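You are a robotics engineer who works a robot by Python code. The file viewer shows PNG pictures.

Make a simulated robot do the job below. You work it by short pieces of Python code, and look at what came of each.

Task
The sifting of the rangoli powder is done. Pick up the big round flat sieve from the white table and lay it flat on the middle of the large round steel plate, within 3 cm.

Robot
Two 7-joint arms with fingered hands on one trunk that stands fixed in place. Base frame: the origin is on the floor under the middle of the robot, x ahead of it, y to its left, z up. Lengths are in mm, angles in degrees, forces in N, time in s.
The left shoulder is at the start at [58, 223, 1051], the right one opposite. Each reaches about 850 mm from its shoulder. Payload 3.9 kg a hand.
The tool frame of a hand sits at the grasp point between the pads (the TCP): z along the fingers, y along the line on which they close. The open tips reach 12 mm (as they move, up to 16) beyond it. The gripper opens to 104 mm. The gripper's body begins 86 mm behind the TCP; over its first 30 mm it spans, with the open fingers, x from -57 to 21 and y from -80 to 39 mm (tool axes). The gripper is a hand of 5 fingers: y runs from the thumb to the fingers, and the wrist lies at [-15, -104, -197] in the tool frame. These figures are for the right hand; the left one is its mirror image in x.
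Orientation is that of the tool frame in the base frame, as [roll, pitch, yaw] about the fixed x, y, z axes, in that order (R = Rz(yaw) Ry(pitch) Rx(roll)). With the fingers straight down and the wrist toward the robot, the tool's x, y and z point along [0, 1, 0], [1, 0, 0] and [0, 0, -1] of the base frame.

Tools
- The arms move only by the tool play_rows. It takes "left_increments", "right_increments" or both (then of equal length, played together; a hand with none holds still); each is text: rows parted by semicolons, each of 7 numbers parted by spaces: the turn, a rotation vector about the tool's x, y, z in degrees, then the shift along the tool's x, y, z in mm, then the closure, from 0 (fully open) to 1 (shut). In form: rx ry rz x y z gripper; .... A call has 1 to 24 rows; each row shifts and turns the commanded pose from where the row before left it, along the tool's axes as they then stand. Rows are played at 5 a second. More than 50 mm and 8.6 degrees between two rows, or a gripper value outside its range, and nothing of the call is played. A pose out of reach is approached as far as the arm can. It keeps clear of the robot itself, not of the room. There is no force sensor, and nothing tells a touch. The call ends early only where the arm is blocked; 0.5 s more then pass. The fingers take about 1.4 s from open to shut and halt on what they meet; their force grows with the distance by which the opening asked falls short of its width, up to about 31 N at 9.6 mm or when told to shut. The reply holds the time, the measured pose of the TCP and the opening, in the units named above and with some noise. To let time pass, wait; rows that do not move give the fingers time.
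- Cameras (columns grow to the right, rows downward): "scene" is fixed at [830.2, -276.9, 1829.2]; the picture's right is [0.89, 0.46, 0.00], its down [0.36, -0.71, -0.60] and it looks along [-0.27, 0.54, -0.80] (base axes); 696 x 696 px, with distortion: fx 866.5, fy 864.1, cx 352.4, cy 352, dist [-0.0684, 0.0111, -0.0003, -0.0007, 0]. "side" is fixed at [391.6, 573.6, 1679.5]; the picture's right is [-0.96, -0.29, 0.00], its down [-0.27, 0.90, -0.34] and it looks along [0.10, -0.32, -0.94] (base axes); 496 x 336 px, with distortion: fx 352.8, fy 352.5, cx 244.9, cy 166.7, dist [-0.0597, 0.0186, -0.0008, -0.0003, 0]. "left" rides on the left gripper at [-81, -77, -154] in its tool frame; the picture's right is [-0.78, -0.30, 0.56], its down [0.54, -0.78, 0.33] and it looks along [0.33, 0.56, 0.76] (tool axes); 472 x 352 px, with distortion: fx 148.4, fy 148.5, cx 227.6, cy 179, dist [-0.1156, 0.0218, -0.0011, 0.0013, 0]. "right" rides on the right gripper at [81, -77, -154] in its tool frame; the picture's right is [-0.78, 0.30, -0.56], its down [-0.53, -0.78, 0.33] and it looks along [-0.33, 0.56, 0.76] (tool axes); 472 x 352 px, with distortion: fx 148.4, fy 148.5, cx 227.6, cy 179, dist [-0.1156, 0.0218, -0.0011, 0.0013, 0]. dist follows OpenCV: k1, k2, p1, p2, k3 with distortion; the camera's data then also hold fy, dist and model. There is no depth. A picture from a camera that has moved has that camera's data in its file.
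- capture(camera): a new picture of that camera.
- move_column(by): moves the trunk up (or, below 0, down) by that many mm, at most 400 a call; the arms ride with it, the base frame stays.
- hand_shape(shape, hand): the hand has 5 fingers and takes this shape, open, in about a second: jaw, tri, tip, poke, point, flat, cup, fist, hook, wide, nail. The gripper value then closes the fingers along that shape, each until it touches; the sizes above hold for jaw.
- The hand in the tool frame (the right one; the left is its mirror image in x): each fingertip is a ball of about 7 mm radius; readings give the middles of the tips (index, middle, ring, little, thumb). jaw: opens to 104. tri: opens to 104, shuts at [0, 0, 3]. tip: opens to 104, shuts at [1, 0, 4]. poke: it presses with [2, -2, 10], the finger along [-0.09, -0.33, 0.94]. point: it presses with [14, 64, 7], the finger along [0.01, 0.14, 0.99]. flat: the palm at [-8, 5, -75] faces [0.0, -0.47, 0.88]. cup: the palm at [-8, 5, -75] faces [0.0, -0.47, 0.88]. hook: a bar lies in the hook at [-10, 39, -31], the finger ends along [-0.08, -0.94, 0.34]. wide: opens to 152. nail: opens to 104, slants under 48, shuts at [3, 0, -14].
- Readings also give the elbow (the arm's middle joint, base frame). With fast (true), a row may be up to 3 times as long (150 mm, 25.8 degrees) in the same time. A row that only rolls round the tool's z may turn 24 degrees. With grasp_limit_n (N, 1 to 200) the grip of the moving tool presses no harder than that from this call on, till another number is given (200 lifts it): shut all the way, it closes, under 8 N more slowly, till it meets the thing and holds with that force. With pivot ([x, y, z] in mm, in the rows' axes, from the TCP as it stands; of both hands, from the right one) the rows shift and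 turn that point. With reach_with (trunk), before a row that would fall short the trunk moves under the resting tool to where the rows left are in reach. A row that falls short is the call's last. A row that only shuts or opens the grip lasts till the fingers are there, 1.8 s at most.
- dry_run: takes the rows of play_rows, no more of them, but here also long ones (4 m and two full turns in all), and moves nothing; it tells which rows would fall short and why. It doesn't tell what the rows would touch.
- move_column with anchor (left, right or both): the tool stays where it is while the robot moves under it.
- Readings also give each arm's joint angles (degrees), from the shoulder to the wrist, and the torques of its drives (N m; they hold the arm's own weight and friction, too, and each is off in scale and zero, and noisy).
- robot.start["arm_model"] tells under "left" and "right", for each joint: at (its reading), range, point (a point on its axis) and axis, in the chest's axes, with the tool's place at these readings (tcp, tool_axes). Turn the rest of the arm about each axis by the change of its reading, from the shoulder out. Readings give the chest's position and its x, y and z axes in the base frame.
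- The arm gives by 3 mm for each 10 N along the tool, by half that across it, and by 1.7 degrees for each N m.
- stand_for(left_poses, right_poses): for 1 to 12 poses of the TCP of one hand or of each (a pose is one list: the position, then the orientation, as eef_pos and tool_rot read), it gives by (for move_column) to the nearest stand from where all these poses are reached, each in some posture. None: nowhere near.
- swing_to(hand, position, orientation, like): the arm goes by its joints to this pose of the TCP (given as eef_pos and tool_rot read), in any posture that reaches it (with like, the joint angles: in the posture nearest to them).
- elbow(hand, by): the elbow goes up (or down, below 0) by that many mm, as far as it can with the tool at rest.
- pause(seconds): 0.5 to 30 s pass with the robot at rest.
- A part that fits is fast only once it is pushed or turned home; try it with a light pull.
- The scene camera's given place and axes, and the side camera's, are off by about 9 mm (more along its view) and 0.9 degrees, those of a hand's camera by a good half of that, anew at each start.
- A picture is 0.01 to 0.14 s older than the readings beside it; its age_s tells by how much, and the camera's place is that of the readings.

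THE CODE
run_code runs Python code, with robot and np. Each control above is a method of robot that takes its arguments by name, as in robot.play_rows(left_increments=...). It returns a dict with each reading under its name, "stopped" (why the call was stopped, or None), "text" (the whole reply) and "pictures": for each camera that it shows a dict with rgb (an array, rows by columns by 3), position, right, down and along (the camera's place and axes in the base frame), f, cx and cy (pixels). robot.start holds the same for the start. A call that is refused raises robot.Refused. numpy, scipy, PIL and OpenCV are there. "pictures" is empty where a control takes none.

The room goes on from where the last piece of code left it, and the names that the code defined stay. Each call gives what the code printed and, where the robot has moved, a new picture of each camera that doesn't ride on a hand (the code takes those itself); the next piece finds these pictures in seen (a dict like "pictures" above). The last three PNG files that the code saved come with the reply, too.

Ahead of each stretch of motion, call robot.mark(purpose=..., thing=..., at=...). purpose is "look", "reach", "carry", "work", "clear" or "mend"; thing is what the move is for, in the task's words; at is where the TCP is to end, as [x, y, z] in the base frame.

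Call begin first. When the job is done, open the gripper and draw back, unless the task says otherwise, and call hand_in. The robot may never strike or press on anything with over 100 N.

Request:
begin()

```text
The code runs in /workdir/runs/start0.
clock: 0.0
left_eef_pos: [408.5, 446.5, 954.3]
left_tool_rot: [-179.9, 0.0, 90.1]
left_width: 103.7
left_shape: jaw
left_fingertips: [[-6.3, 58.5, 3.4], [10.8, 58.1, 4.0], [27.2, 59.5, 0.3], [42.3, 56.5, -19.7], [0.2, -59.2, 2.4]]
left_joint angles: [16.0, 71.3, 30.1, 118.9, 75.0, -96.1, 18.6]
left_joint torques: [6.21, 11.97, 6.23, -0.22, -0.17, 0.89, 0.19]
left_elbow: [84.0, 538.4, 955.5]
right_eef_pos: [564.1, 19.5, 955.5]
right_tool_rot: [-180.0, 0.2, 90.0]
right_width: 103.6
right_shape: jaw
right_fingertips: [[5.4, 58.2, 2.2], [-10.7, 60.0, 3.5], [-28.7, 59.3, -0.3], [-43.5, 56.2, -18.6], [0.1, -58.7, 1.7]]
right_joint angles: [117.3, 14.5, -94.2, 90.8, -109.0, 81.5, -101.6]
right_joint torques: [24.26, 0.49, 6.83, -1.05, -0.77, -0.35, -0.13]
right_elbow: [365.2, -285.7, 1147.1]
trunk travel left (down, up): [-175.0, 216.0]
chest position: [19.0, 3.3, 1056.5]
chest axes: [[0.9858, 0.0001, -0.168], [-0.0004, 1.0, -0.002], [0.168, 0.0021, 0.9858]]
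at 0 s; pictures: scene, side
```

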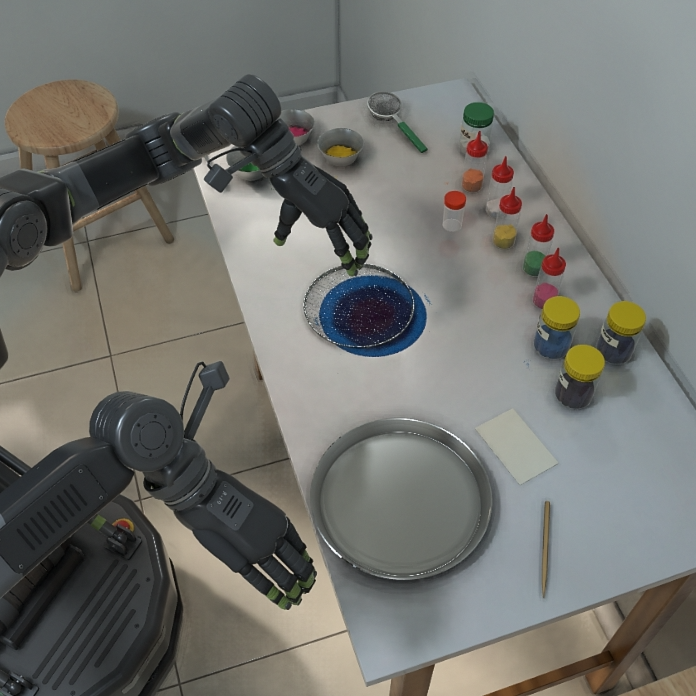

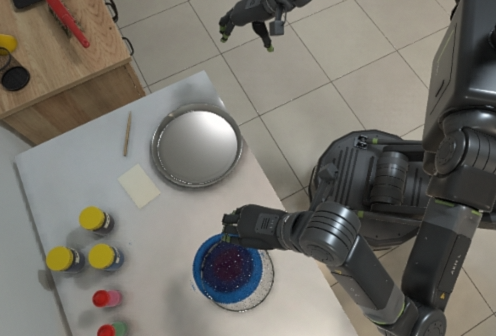

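```python
import numpy as np, cv2
from PIL import Image
S=robot.start
print(S.keys())
for k,p in S['pictures'].items():
    print(k,{a:(b if a!='rgb' else b.shape) for a,b in p.items()})
print(S['arm_model'])
def crop(p,box,s,name):
    im=Image.fromarray(p['rgb']).crop(box)
    im=im.resize((im.width*s,im.height*s),Image.LANCZOS); im.save(name)
crop(S['pictures']['scene'],(280,230,460,380),6,'a.png')
crop(S['pictures']['side'],(170,200,300,330),7,'b.png')
crop(S['pictures']['scene'],(290,400,510,600),5,'c.png')
```

```text
dict_keys(['stopped', 'text', 'clock', 'left_eef_pos', 'left_tool_rot', 'left_width', 'left_shape', 'left_fingertips', 'left_joint angles', 'left_joint torques', 'left_elbow', 'right_eef_pos', 'right_tool_rot', 'right_width', 'right_shape', 'right_fingertips', 'right_joint angles', 'right_joint torques', 'right_elbow', 'trunk travel left (down, up)', 'chest position', 'chest axes', 'pictures', 'arm_model'])
scene {'position': array([ 830.2, -276.9, 1829.2]), 'right': array([0.8902, 0.4555, 0.    ]), 'down': array([ 0.3638, -0.7109, -0.6019]), 'along': array([-0.2742,  0.5359, -0.7986]), 'f': 866.5, 'cx': 352.4, 'cy': 352.0, 'fy': 864.1, 'dist': array([-0.0684,  0.0111, -0.0003, -0.0007,  0.    ]), 'model': 'radial', 'age_s': 0.1, 'rgb': (696, 696, 3)}
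right {'position': array([ 487.8,  101.3, 1108. ]), 'right': array([ 0.2956, -0.7764,  0.5565]), 'down': array([-0.7773, -0.5341, -0.3323]), 'along': array([ 0.5553, -0.3344, -0.7615]), 'f': 148.4, 'cx': 227.6, 'cy': 179.0, 'fy': 148.5, 'dist': array([-0.1156,  0.0218, -0.0011,  0.0013,  0.    ]), 'model': 'radial', 'age_s': 0.052, 'rgb': (352, 472, 3)}
left {'position': array([ 331.8,  364.6, 1110.2]), 'right': array([-0.2966, -0.7761, -0.5565]), 'down': array([-0.7771,  0.5349, -0.3316]), 'along': array([ 0.555 ,  0.3341, -0.7618]), 'f': 148.4, 'cx': 227.6, 'cy': 179.0, 'fy': 148.5, 'dist': array([-0.1156,  0.0218, -0.0011,  0.0013,  0.    ]), 'model': 'radial', 'age_s': 0.026, 'rgb': (352, 472, 3)}
side {'position': array([ 391.6,  573.6, 1679.5]), 'right': array([-0.9572, -0.2896,  0.    ]), 'down': array([-0.2726,  0.9011, -0.3373]), 'along': array([ 0.0977, -0.3228, -0.9414]), 'f': 352.8, 'cx': 244.9, 'cy': 166.7, 'fy': 352.5, 'dist': array([-0.0597,  0.0186, -0.0008, -0.0003,  0.    ]), 'model': 'radial', 'age_s': 0.072, 'rgb': (336, 496, 3)}
{'left': {'at': [16.03, 71.33, 30.06, 118.88, 74.97, -96.09, 18.57], 'range': [[-66.0, 170.0], [-23.0, 147.0], [-147.0, 147.0], [2.0, 144.0], [-164.0, 164.0], [-115.0, 115.0], [-172.0, 172.0]], 'point': [[38.3, 151.4, 0.7], [38.3, 220.9, 0.9], [47.0, 314.1, -29.2], [81.3, 534.7, -85.3], [144.7, 522.0, -10.7], [261.9, 456.5, 145.1], [301.9, 456.7, 107.4]], 'axis': [[0.0003, -1.0, -0.002], [0.9607, -0.0002, 0.2776], [-0.0886, -0.948, 0.3057], [0.709, -0.2756, -0.6491], [-0.5698, 0.3184, -0.7576], [-0.2174, -0.9474, -0.2347], [-0.7276, -0.003, 0.686]], 'slides': [False, False, False, False, False, False, False], 'tcp': [398.0, 442.2, -31.8], 'tool_axes': [[-0.0011, 1.0, 0.0032], [0.9857, 0.0005, 0.1683], [0.1682, 0.0033, -0.9857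]]}, 'right': {'at': [117.28, 14.49, -94.21, 90.78, -109.0, 81.48, -101.57], 'range': [[-66.0, 170.0], [-23.0, 147.0], [-147.0, 147.0], [2.0, 144.0], [-164.0, 164.0], [-115.0, 115.0], [-172.0, 172.0]], 'point': [[38.4, -155.7, 0.1], [38.4, -225.2, 0.0], [122.9, -249.8, 43.7], [325.2, -288.0, 146.7], [366.0, -199.0, 160.0], [416.1, 0.2, 169.3], [456.1, 0.3, 131.6]], 'axis': [[0.0003, -1.0, -0.002], [0.4597, 0.0019, -0.8881], [0.8599, -0.2509, 0.4446], [-0.4422, 0.0692, 0.8942], [0.2434, 0.9689, 0.0454], [-0.6723, 0.2023, -0.7121], [0.7274, 0.0023, -0.6862]], 'slides': [False, False, False, False, False, False, False], 'tcp': [552.2, 15.8, -7.5], 'tool_axes': [[-0.0004, 1.0, 0.0029], [0.9858, -0.0001, 0.168], [0.168, 0.0029, -0.9858]]}}
at 0 s; pictures: a.png, b.png, c.png
```

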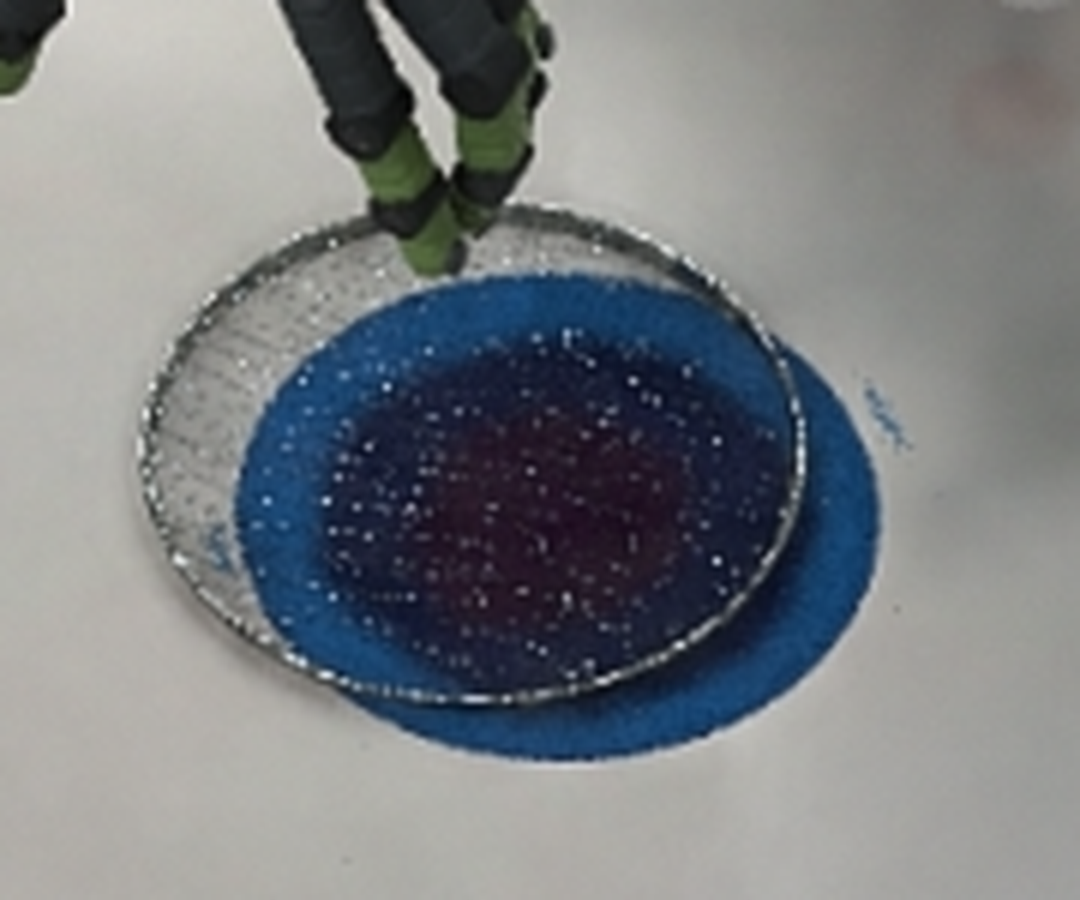

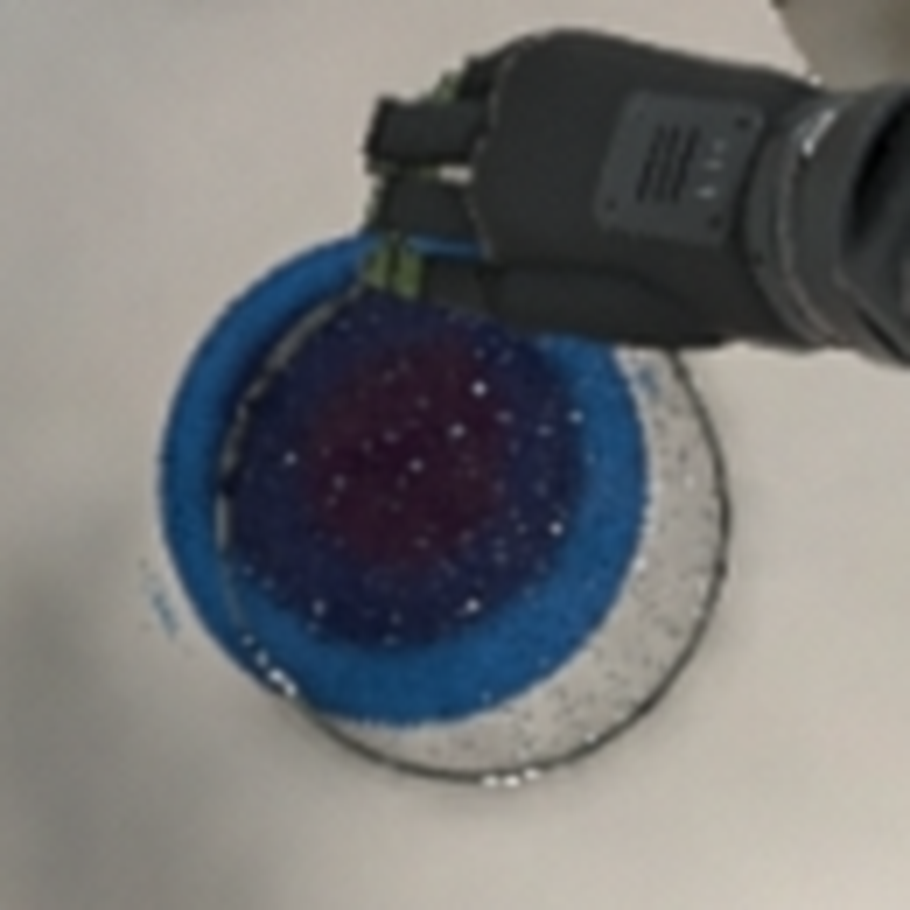

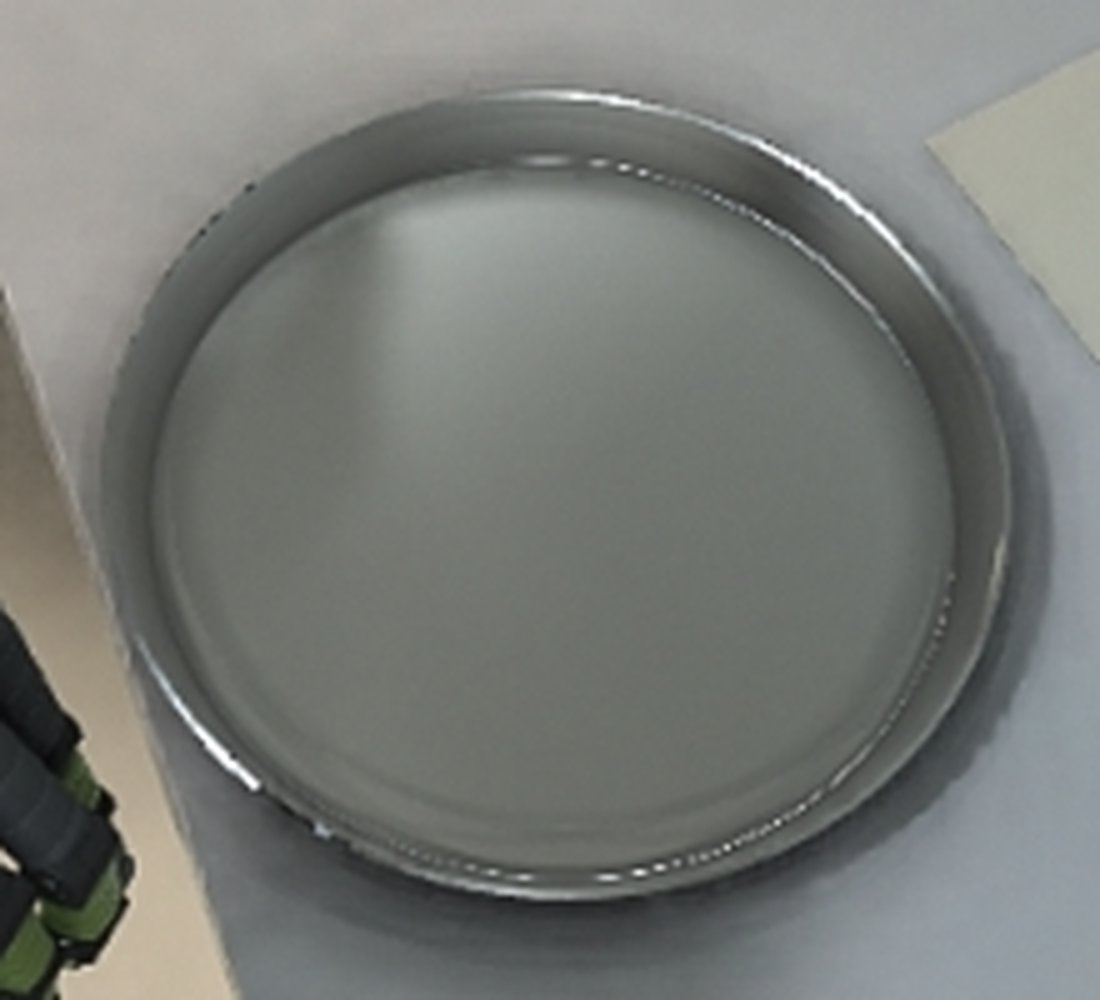

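```python
P=S['pictures']
crop(P['left'],(0,0,472,352),3,'a.png')
crop(P['right'],(0,0,472,352),3,'b.png')
crop(P['side'],(0,0,496,336),3,'c.png')
```

```text
at 0 s; pictures: a.png, b.png, c.png
```

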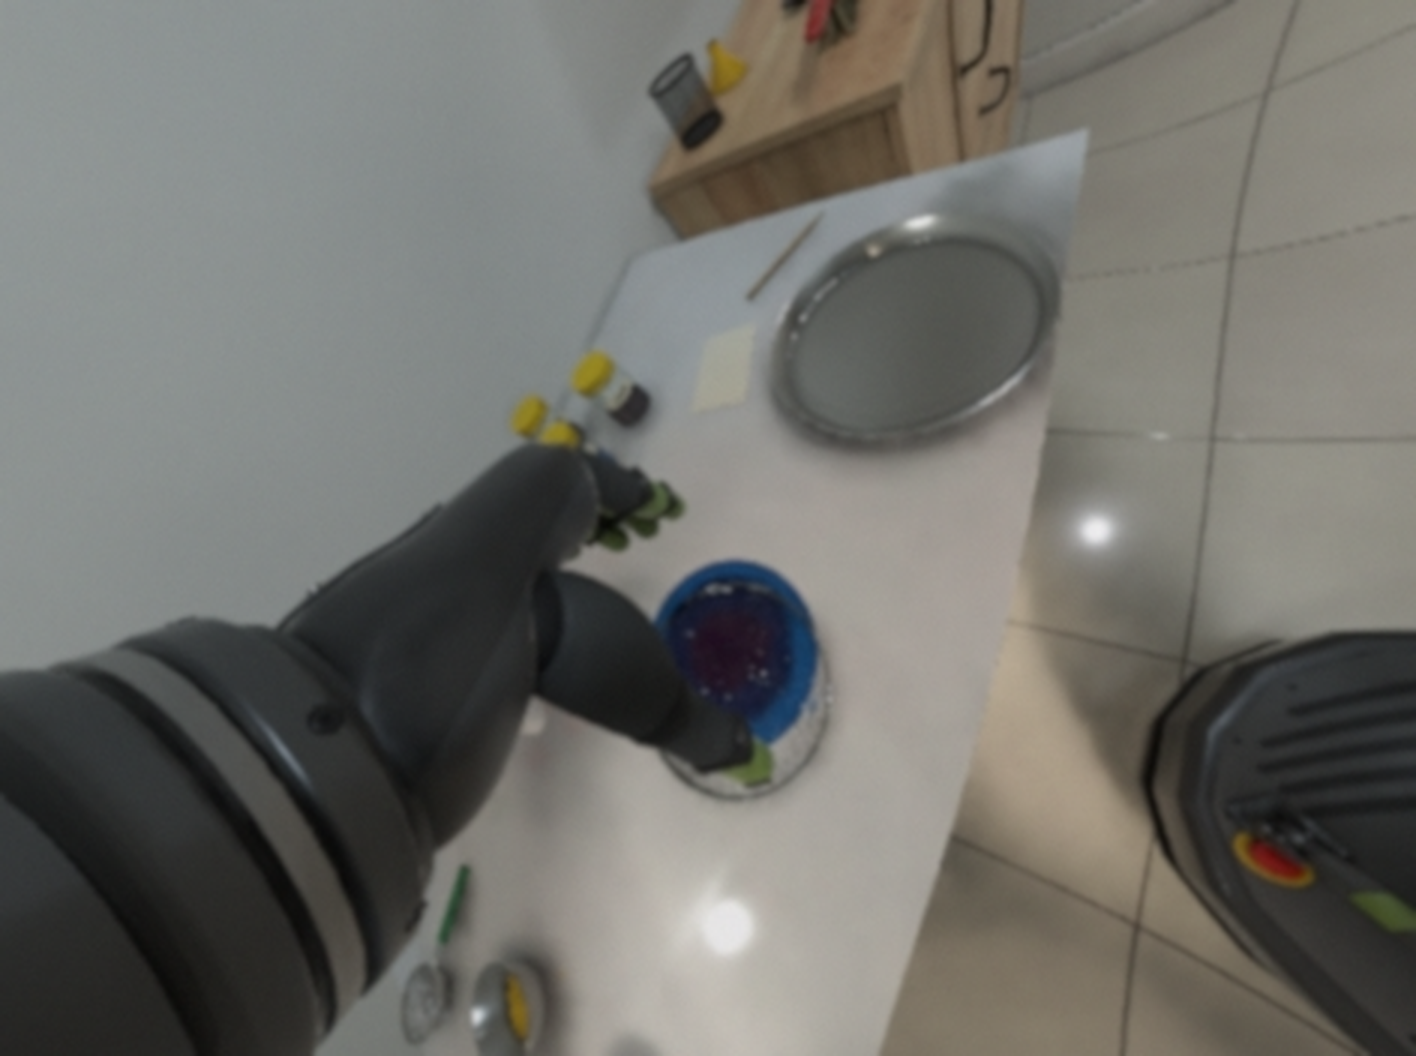

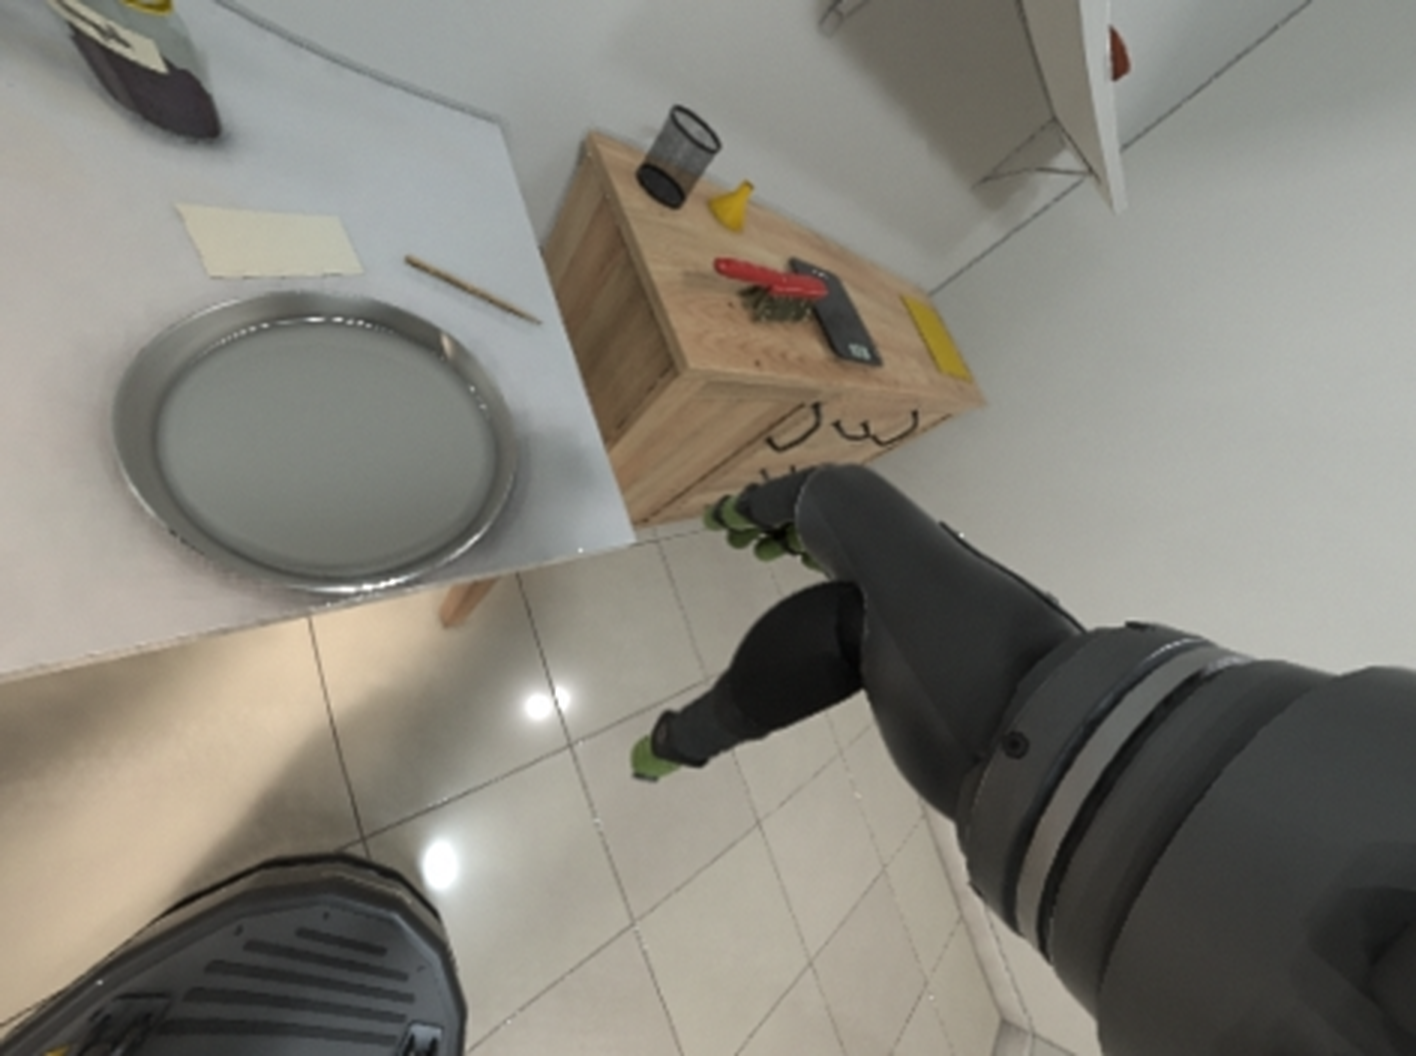

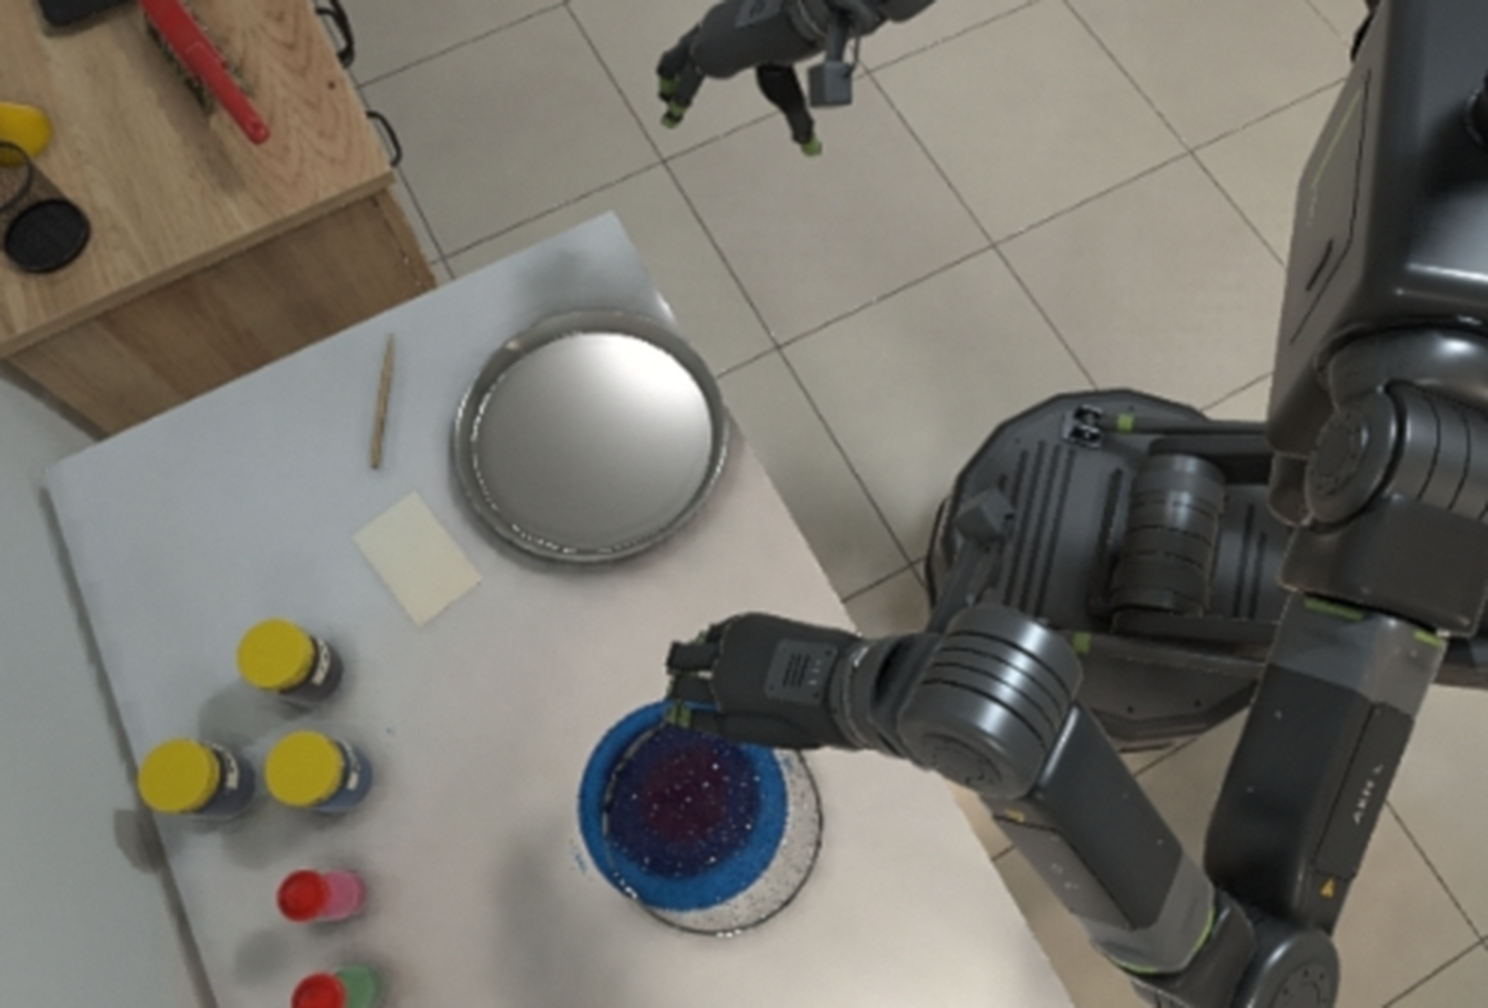

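```python
from PIL import ImageDraw
def cropg(p,box,s,name=None,step=10,gamma=1.0):
    a=p['rgb']
    if gamma!=1: a=(255*(a/255.)**gamma).astype(np.uint8)
    im=Image.fromarray(a).crop(box)
    im=im.resize((im.width*s,im.height*s),Image.BICUBIC)
    d=ImageDraw.Draw(im)
    for x in range((box[0]//step+1)*step,box[2],step):
        X=(x-box[0]+.5)*s; d.line([(X,0),(X,8)],fill=(255,0,0)); d.text((X+2,8),str(x),fill=(255,0,0))
    for y in range((box[1]//step+1)*step,box[3],step):
        Y=(y-box[1]+.5)*s; d.line([(0,Y),(8,Y)],fill=(255,0,0)); d.text((10,Y-4),str(y),fill=(255,0,0))
    if name: im.save(name)
    return im
cropg(P['scene'],(350,390,600,696),4,'a.png')
cropg(P['side'],(0,60,260,230),5,'b.png')
cropg(P['left'],(190,30,380,280),5,'c.png')
```

```text
at 0 s; pictures: a.png, b.png, c.png
```

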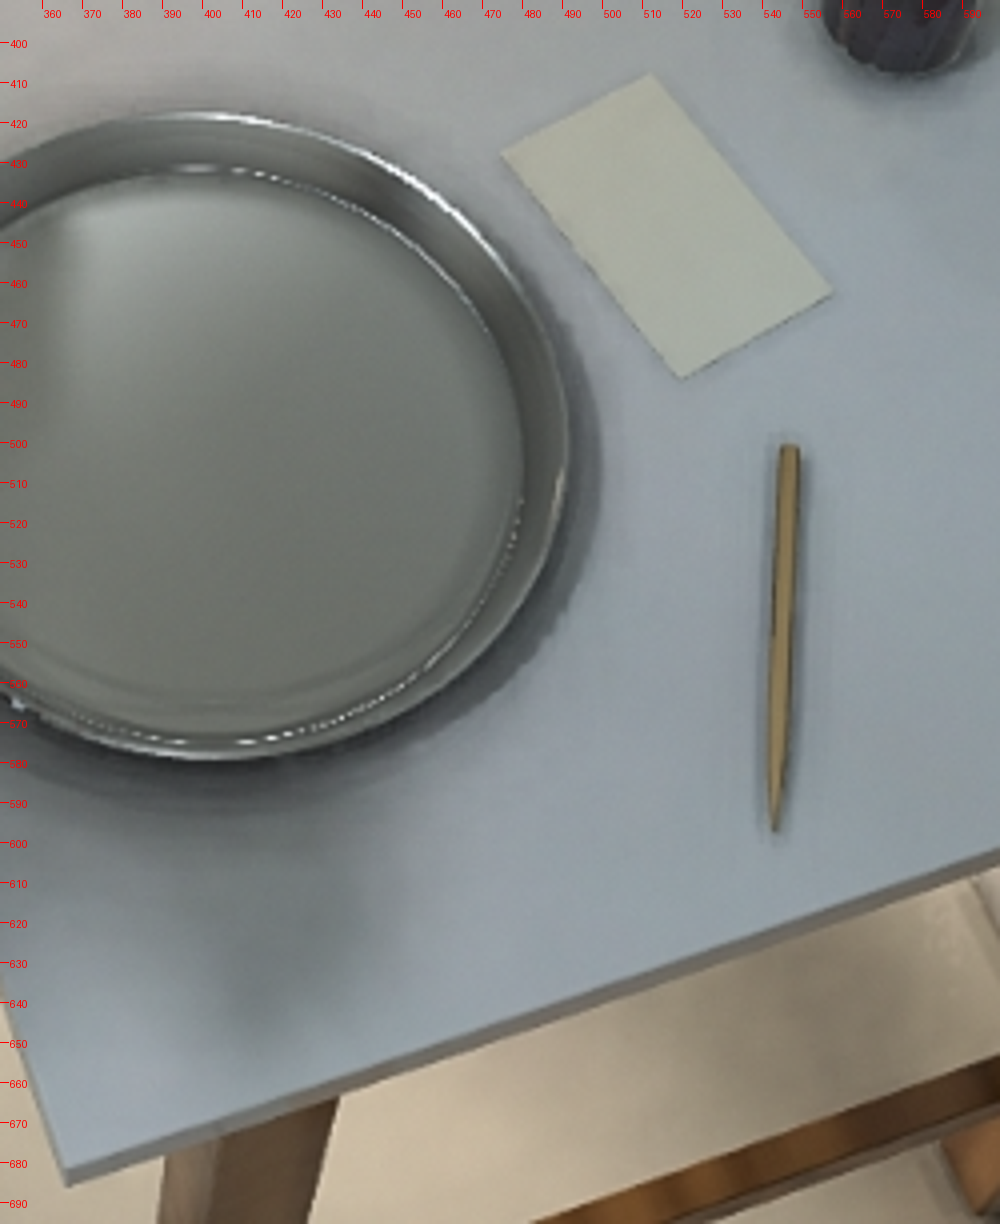

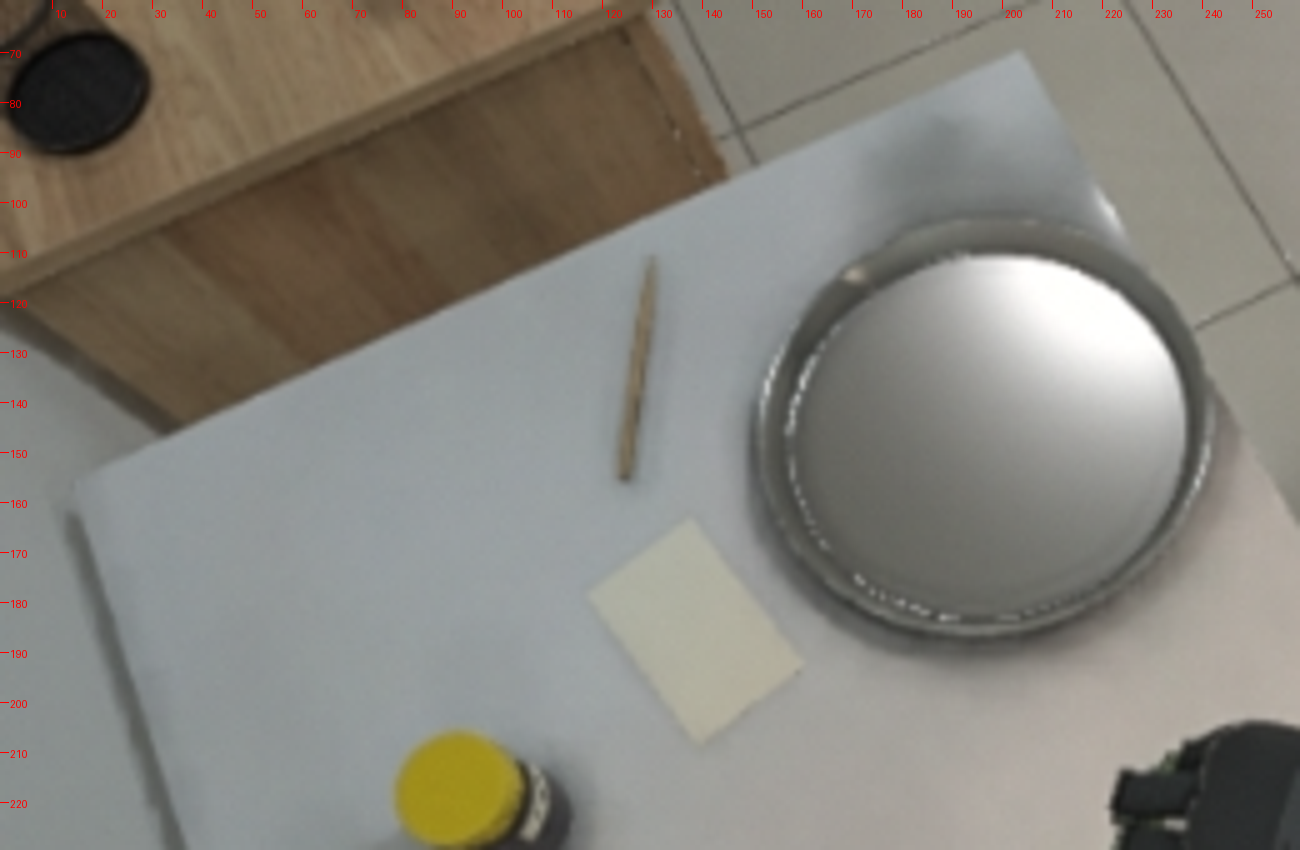

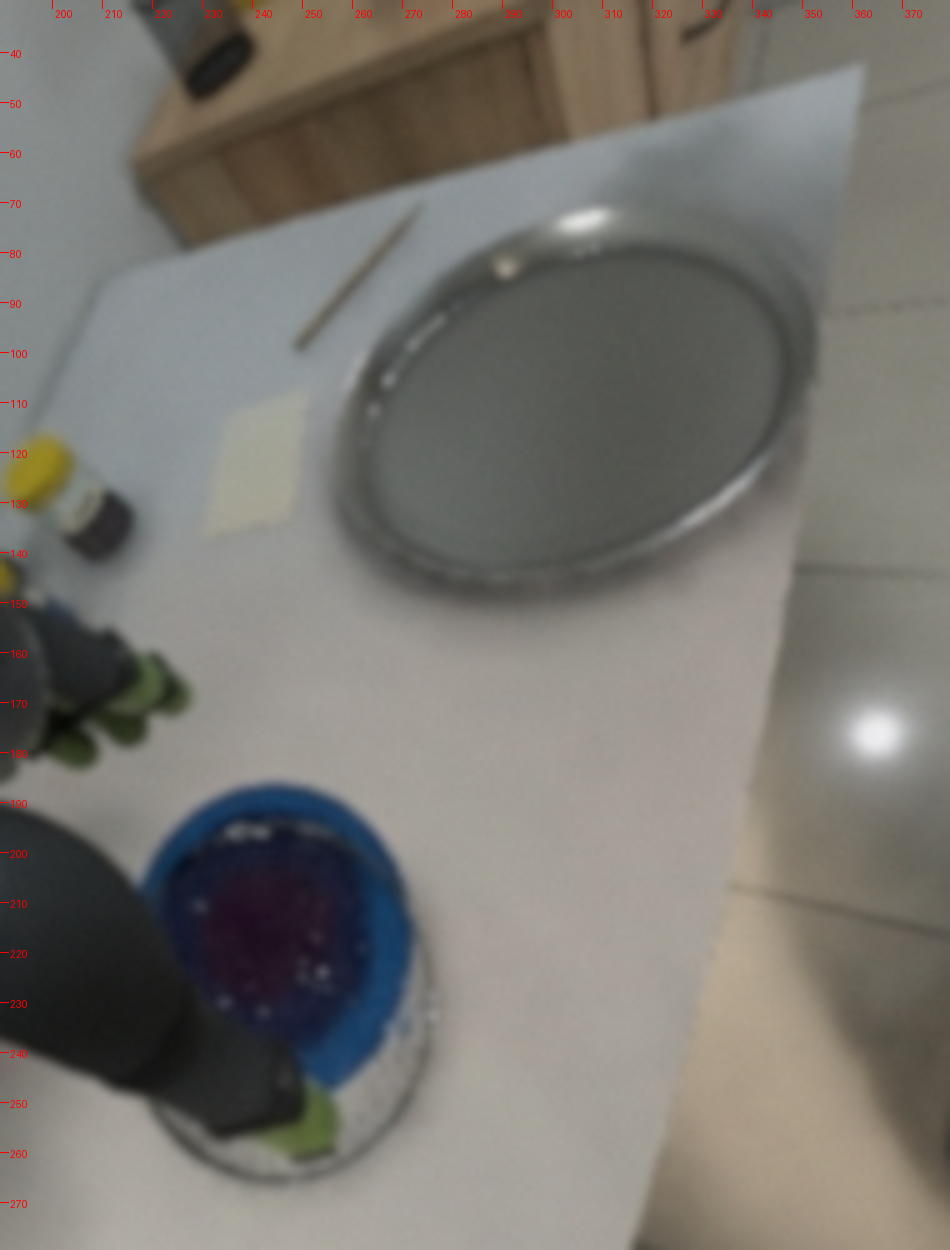

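```python
from scipy.spatial.transform import Rotation as Rot
from scipy.optimize import least_squares
def camR(p): return np.array([p['right'],p['down'],p['along']],float)
def proj(p,X,d=None):
    X=np.atleast_2d(X).astype(float)
    R=camR(p); c=np.array(p['position'],float)
    if d is not None:
        R=Rot.from_rotvec(np.radians(d[3:6])).as_matrix()@R; c=c+d[:3]
    Y=(X-c)@R.T
    x=Y[:,0]/Y[:,2]; y=Y[:,1]/Y[:,2]
    k1,k2,p1,p2,k3=p['dist']; r2=x*x+y*y
    rad=1+k1*r2+k2*r2**2+k3*r2**3
    xd=x*rad+2*p1*x*y+p2*(r2+2*x*x); yd=y*rad+p1*(r2+2*y*y)+2*p2*x*y
    return np.c_[p['f']*xd+p['cx'],p['fy']*yd+p['cy']]
def ray(p,uv,d=None):
    K=np.array([[p['f'],0,p['cx']],[0,p['fy'],p['cy']],[0,0,1]])
    n=cv2.undistortPointsIter(np.array(uv,float).reshape(-1,1,2),K,np.array(p['dist']),None,None,(3,100,1e-10)).reshape(-1,2)
    R=camR(p); c=np.array(p['position'],float)
    if d is not None:
        R=Rot.from_rotvec(np.radians(d[3:6])).as_matrix()@R; c=c+d[:3]
    v=np.c_[n,np.ones(len(n))]@R
    return c,v/np.linalg.norm(v,axis=1)[:,None]
def onz(p,uv,z,d=None):
    c,v=ray(p,uv,d); t=(z-c[2])/v[:,2]; return c+v*t[:,None]
def toolR(rot): return Rot.from_euler('xyz',rot,degrees=True).as_matrix()
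def tips(r,h): return np.array(r[h+'_eef_pos'])+np.array(r[h+'_fingertips'])@toolR(r[h+'_tool_rot']).T
TL=tips(S,'left'); TR=tips(S,'right')
print(TL,TR)
def mark(p,box,s,pts,gamma=1.0,step=10):
    im=cropg(p,box,s,gamma=gamma,step=step); d=ImageDraw.Draw(im)
    for u,v in pts:
        X=(u-box[0]+.5)*s; Y=(v-box[1]+.5)*s
        d.ellipse([X-2,Y-2,X+2,Y+2],outline=(255,0,255))
    return im
def tile(ims,name):
    W=sum(i.width for i in ims); H=max(i.height for i in ims)
    o=Image.new('RGB',(W,H)); x=0
    for i in ims: o.paste(i,(x,0)); x+=i.width
    o.save(name)
A=np.r_[TL,TR]
print(proj(P['scene'],A)); print(proj(P['side'],A))
tile([mark(P['scene'],(265,215,385,290),8,proj(P['scene'],A),0.7),mark(P['scene'],(255,545,330,620),8,proj(P['scene'],A),0.7)],'a.png')
tile([mark(P['side'],(210,10,290,65),10,proj(P['side'],A),0.7),mark(P['side'],(210,200,260,255),10,proj(P['side'],A),0.7)],'b.png')
cropg(P['right'],(20,30,230,210),6,'c.png')
```

```text
[[467.00488326 440.30210079 950.79790347]
 [466.57399217 457.40137479 950.19860251]
 [467.95182222 473.80380454 953.89615342]
 [464.96038342 488.89860649 973.90135894]
 [349.29564249 446.5966691  952.00332709]] [[622.3         24.89228767 953.28116389]
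 [624.1          8.78784791 952.03737129]
 [623.4         -9.19877795 955.90017987]
 [620.3        -23.93480887 974.25173002]
 [505.4         19.59406528 953.79966129]]
[[354.85584499 269.47168255]
 [360.19912074 261.5211652 ]
 [366.4323732  252.32331314]
 [369.56174092 234.51503996]
 [282.49948366 237.92253912]
 [307.64880733 573.97805139]
 [301.84342752 587.9524125 ]
 [292.70679645 600.85340664]
 [281.93469366 605.2738193 ]
 [212.03279975 531.76844678]]
[[228.83706519 216.93622961]
 [226.54894094 224.81811102]
 [223.382992   231.88228875]
 [221.89423209 237.94653247]
 [282.54186654 236.03895704]
 [220.32436439  42.85883949]
 [221.67359082  38.09382503]
 [224.04955531  31.69195969]
 [226.6431884   22.46552373]
 [265.57976585  52.1002936 ]]
at 0 s; pictures: a.png, b.png, c.png
```

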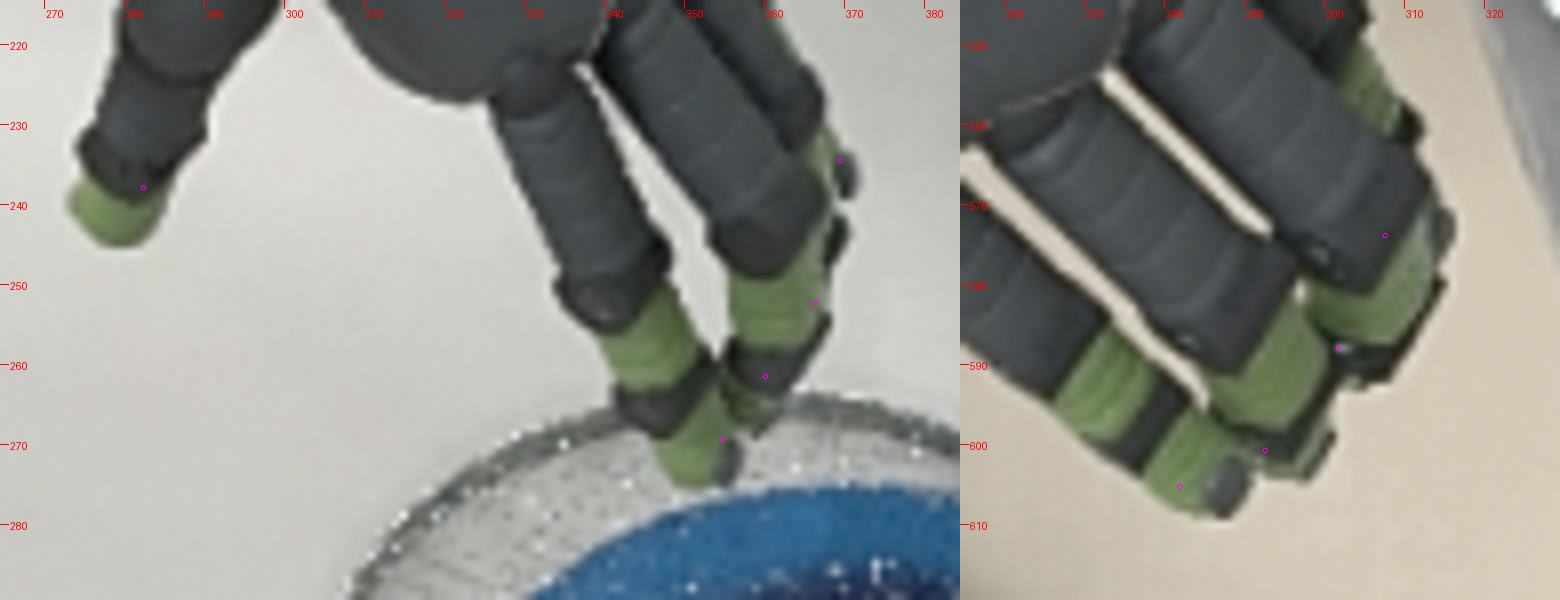

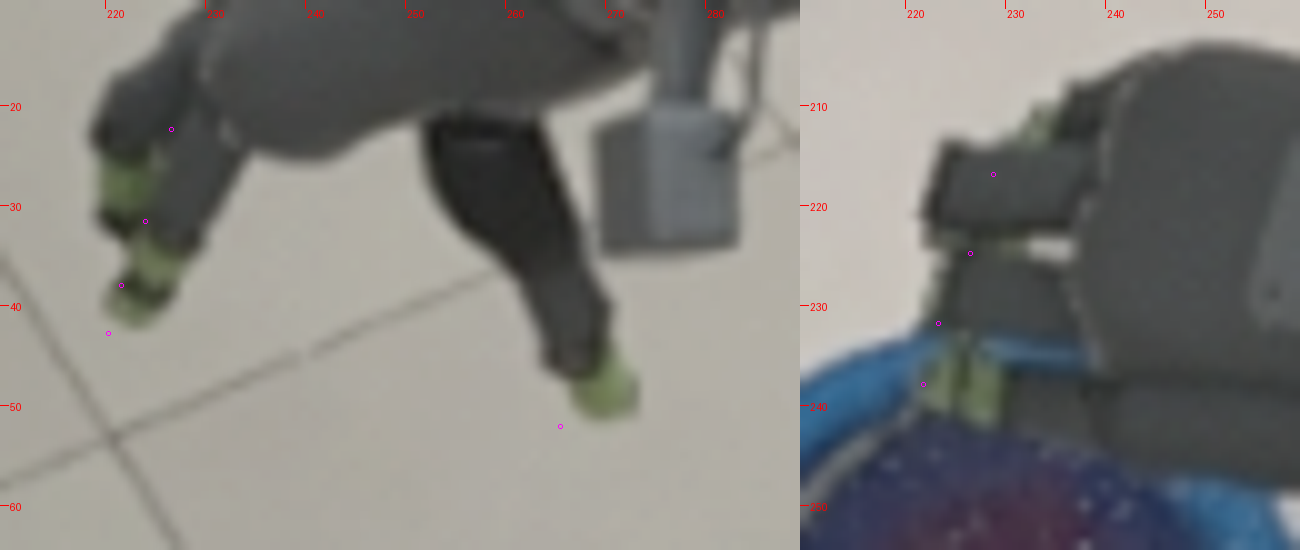

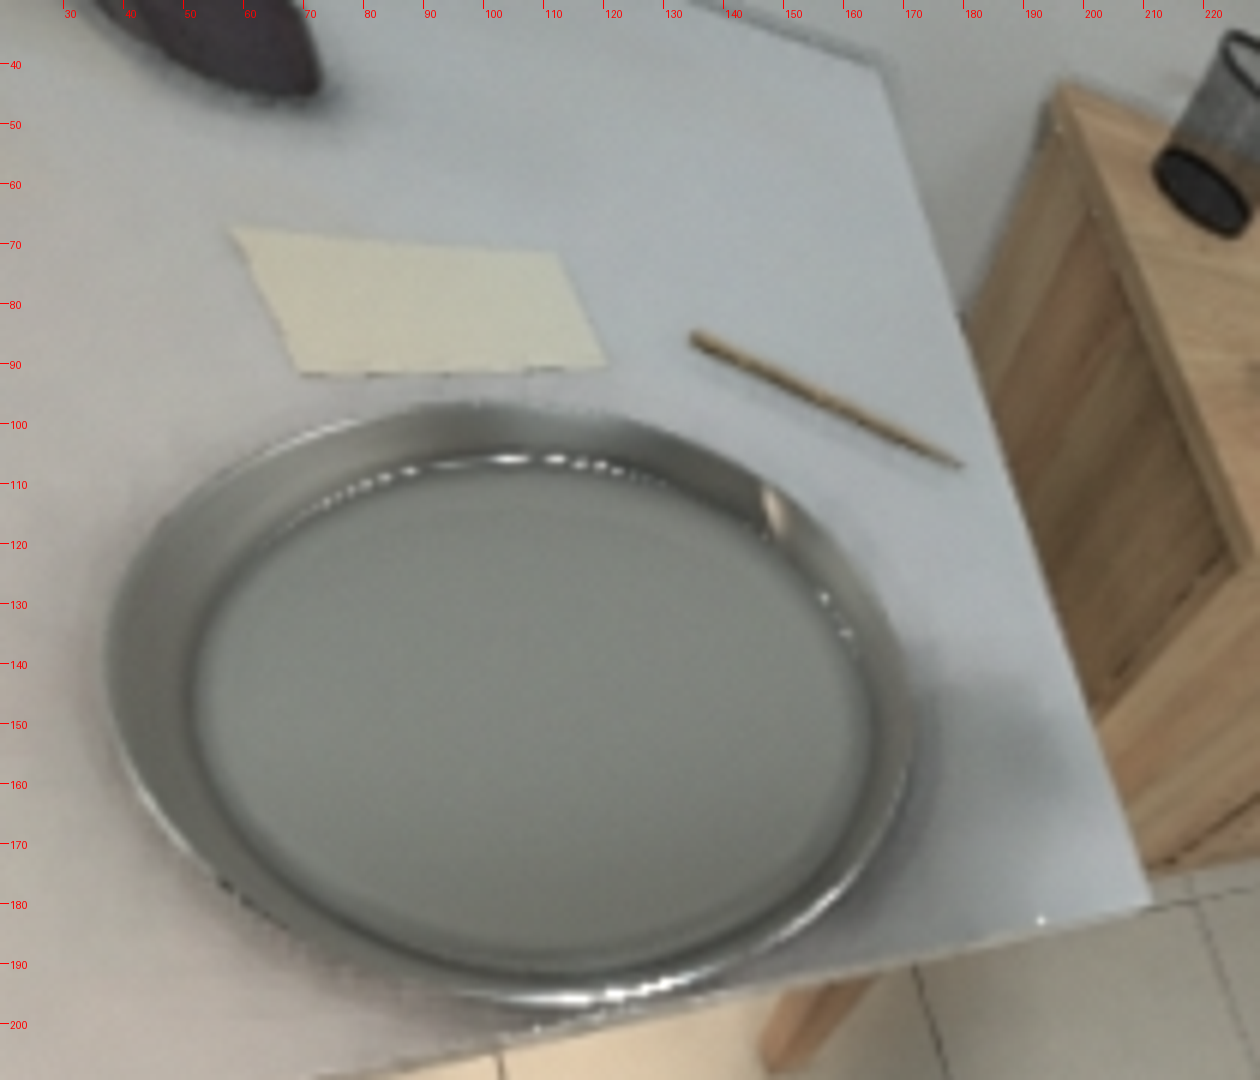

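```python
tile([mark(P['left'],(190,150,290,275),8,proj(P['left'],TL),0.7),mark(P['right'],(195,150,285,275),8,proj(P['right'],TR),0.7)],'a.png')
cropg(P['scene'],(295,255,440,365),10,'b.png',gamma=0.8)
cropg(P['side'],(185,225,285,320),11,'c.png',gamma=0.8)
```

```text
at 0 s; pictures: a.png, b.png, c.png
```

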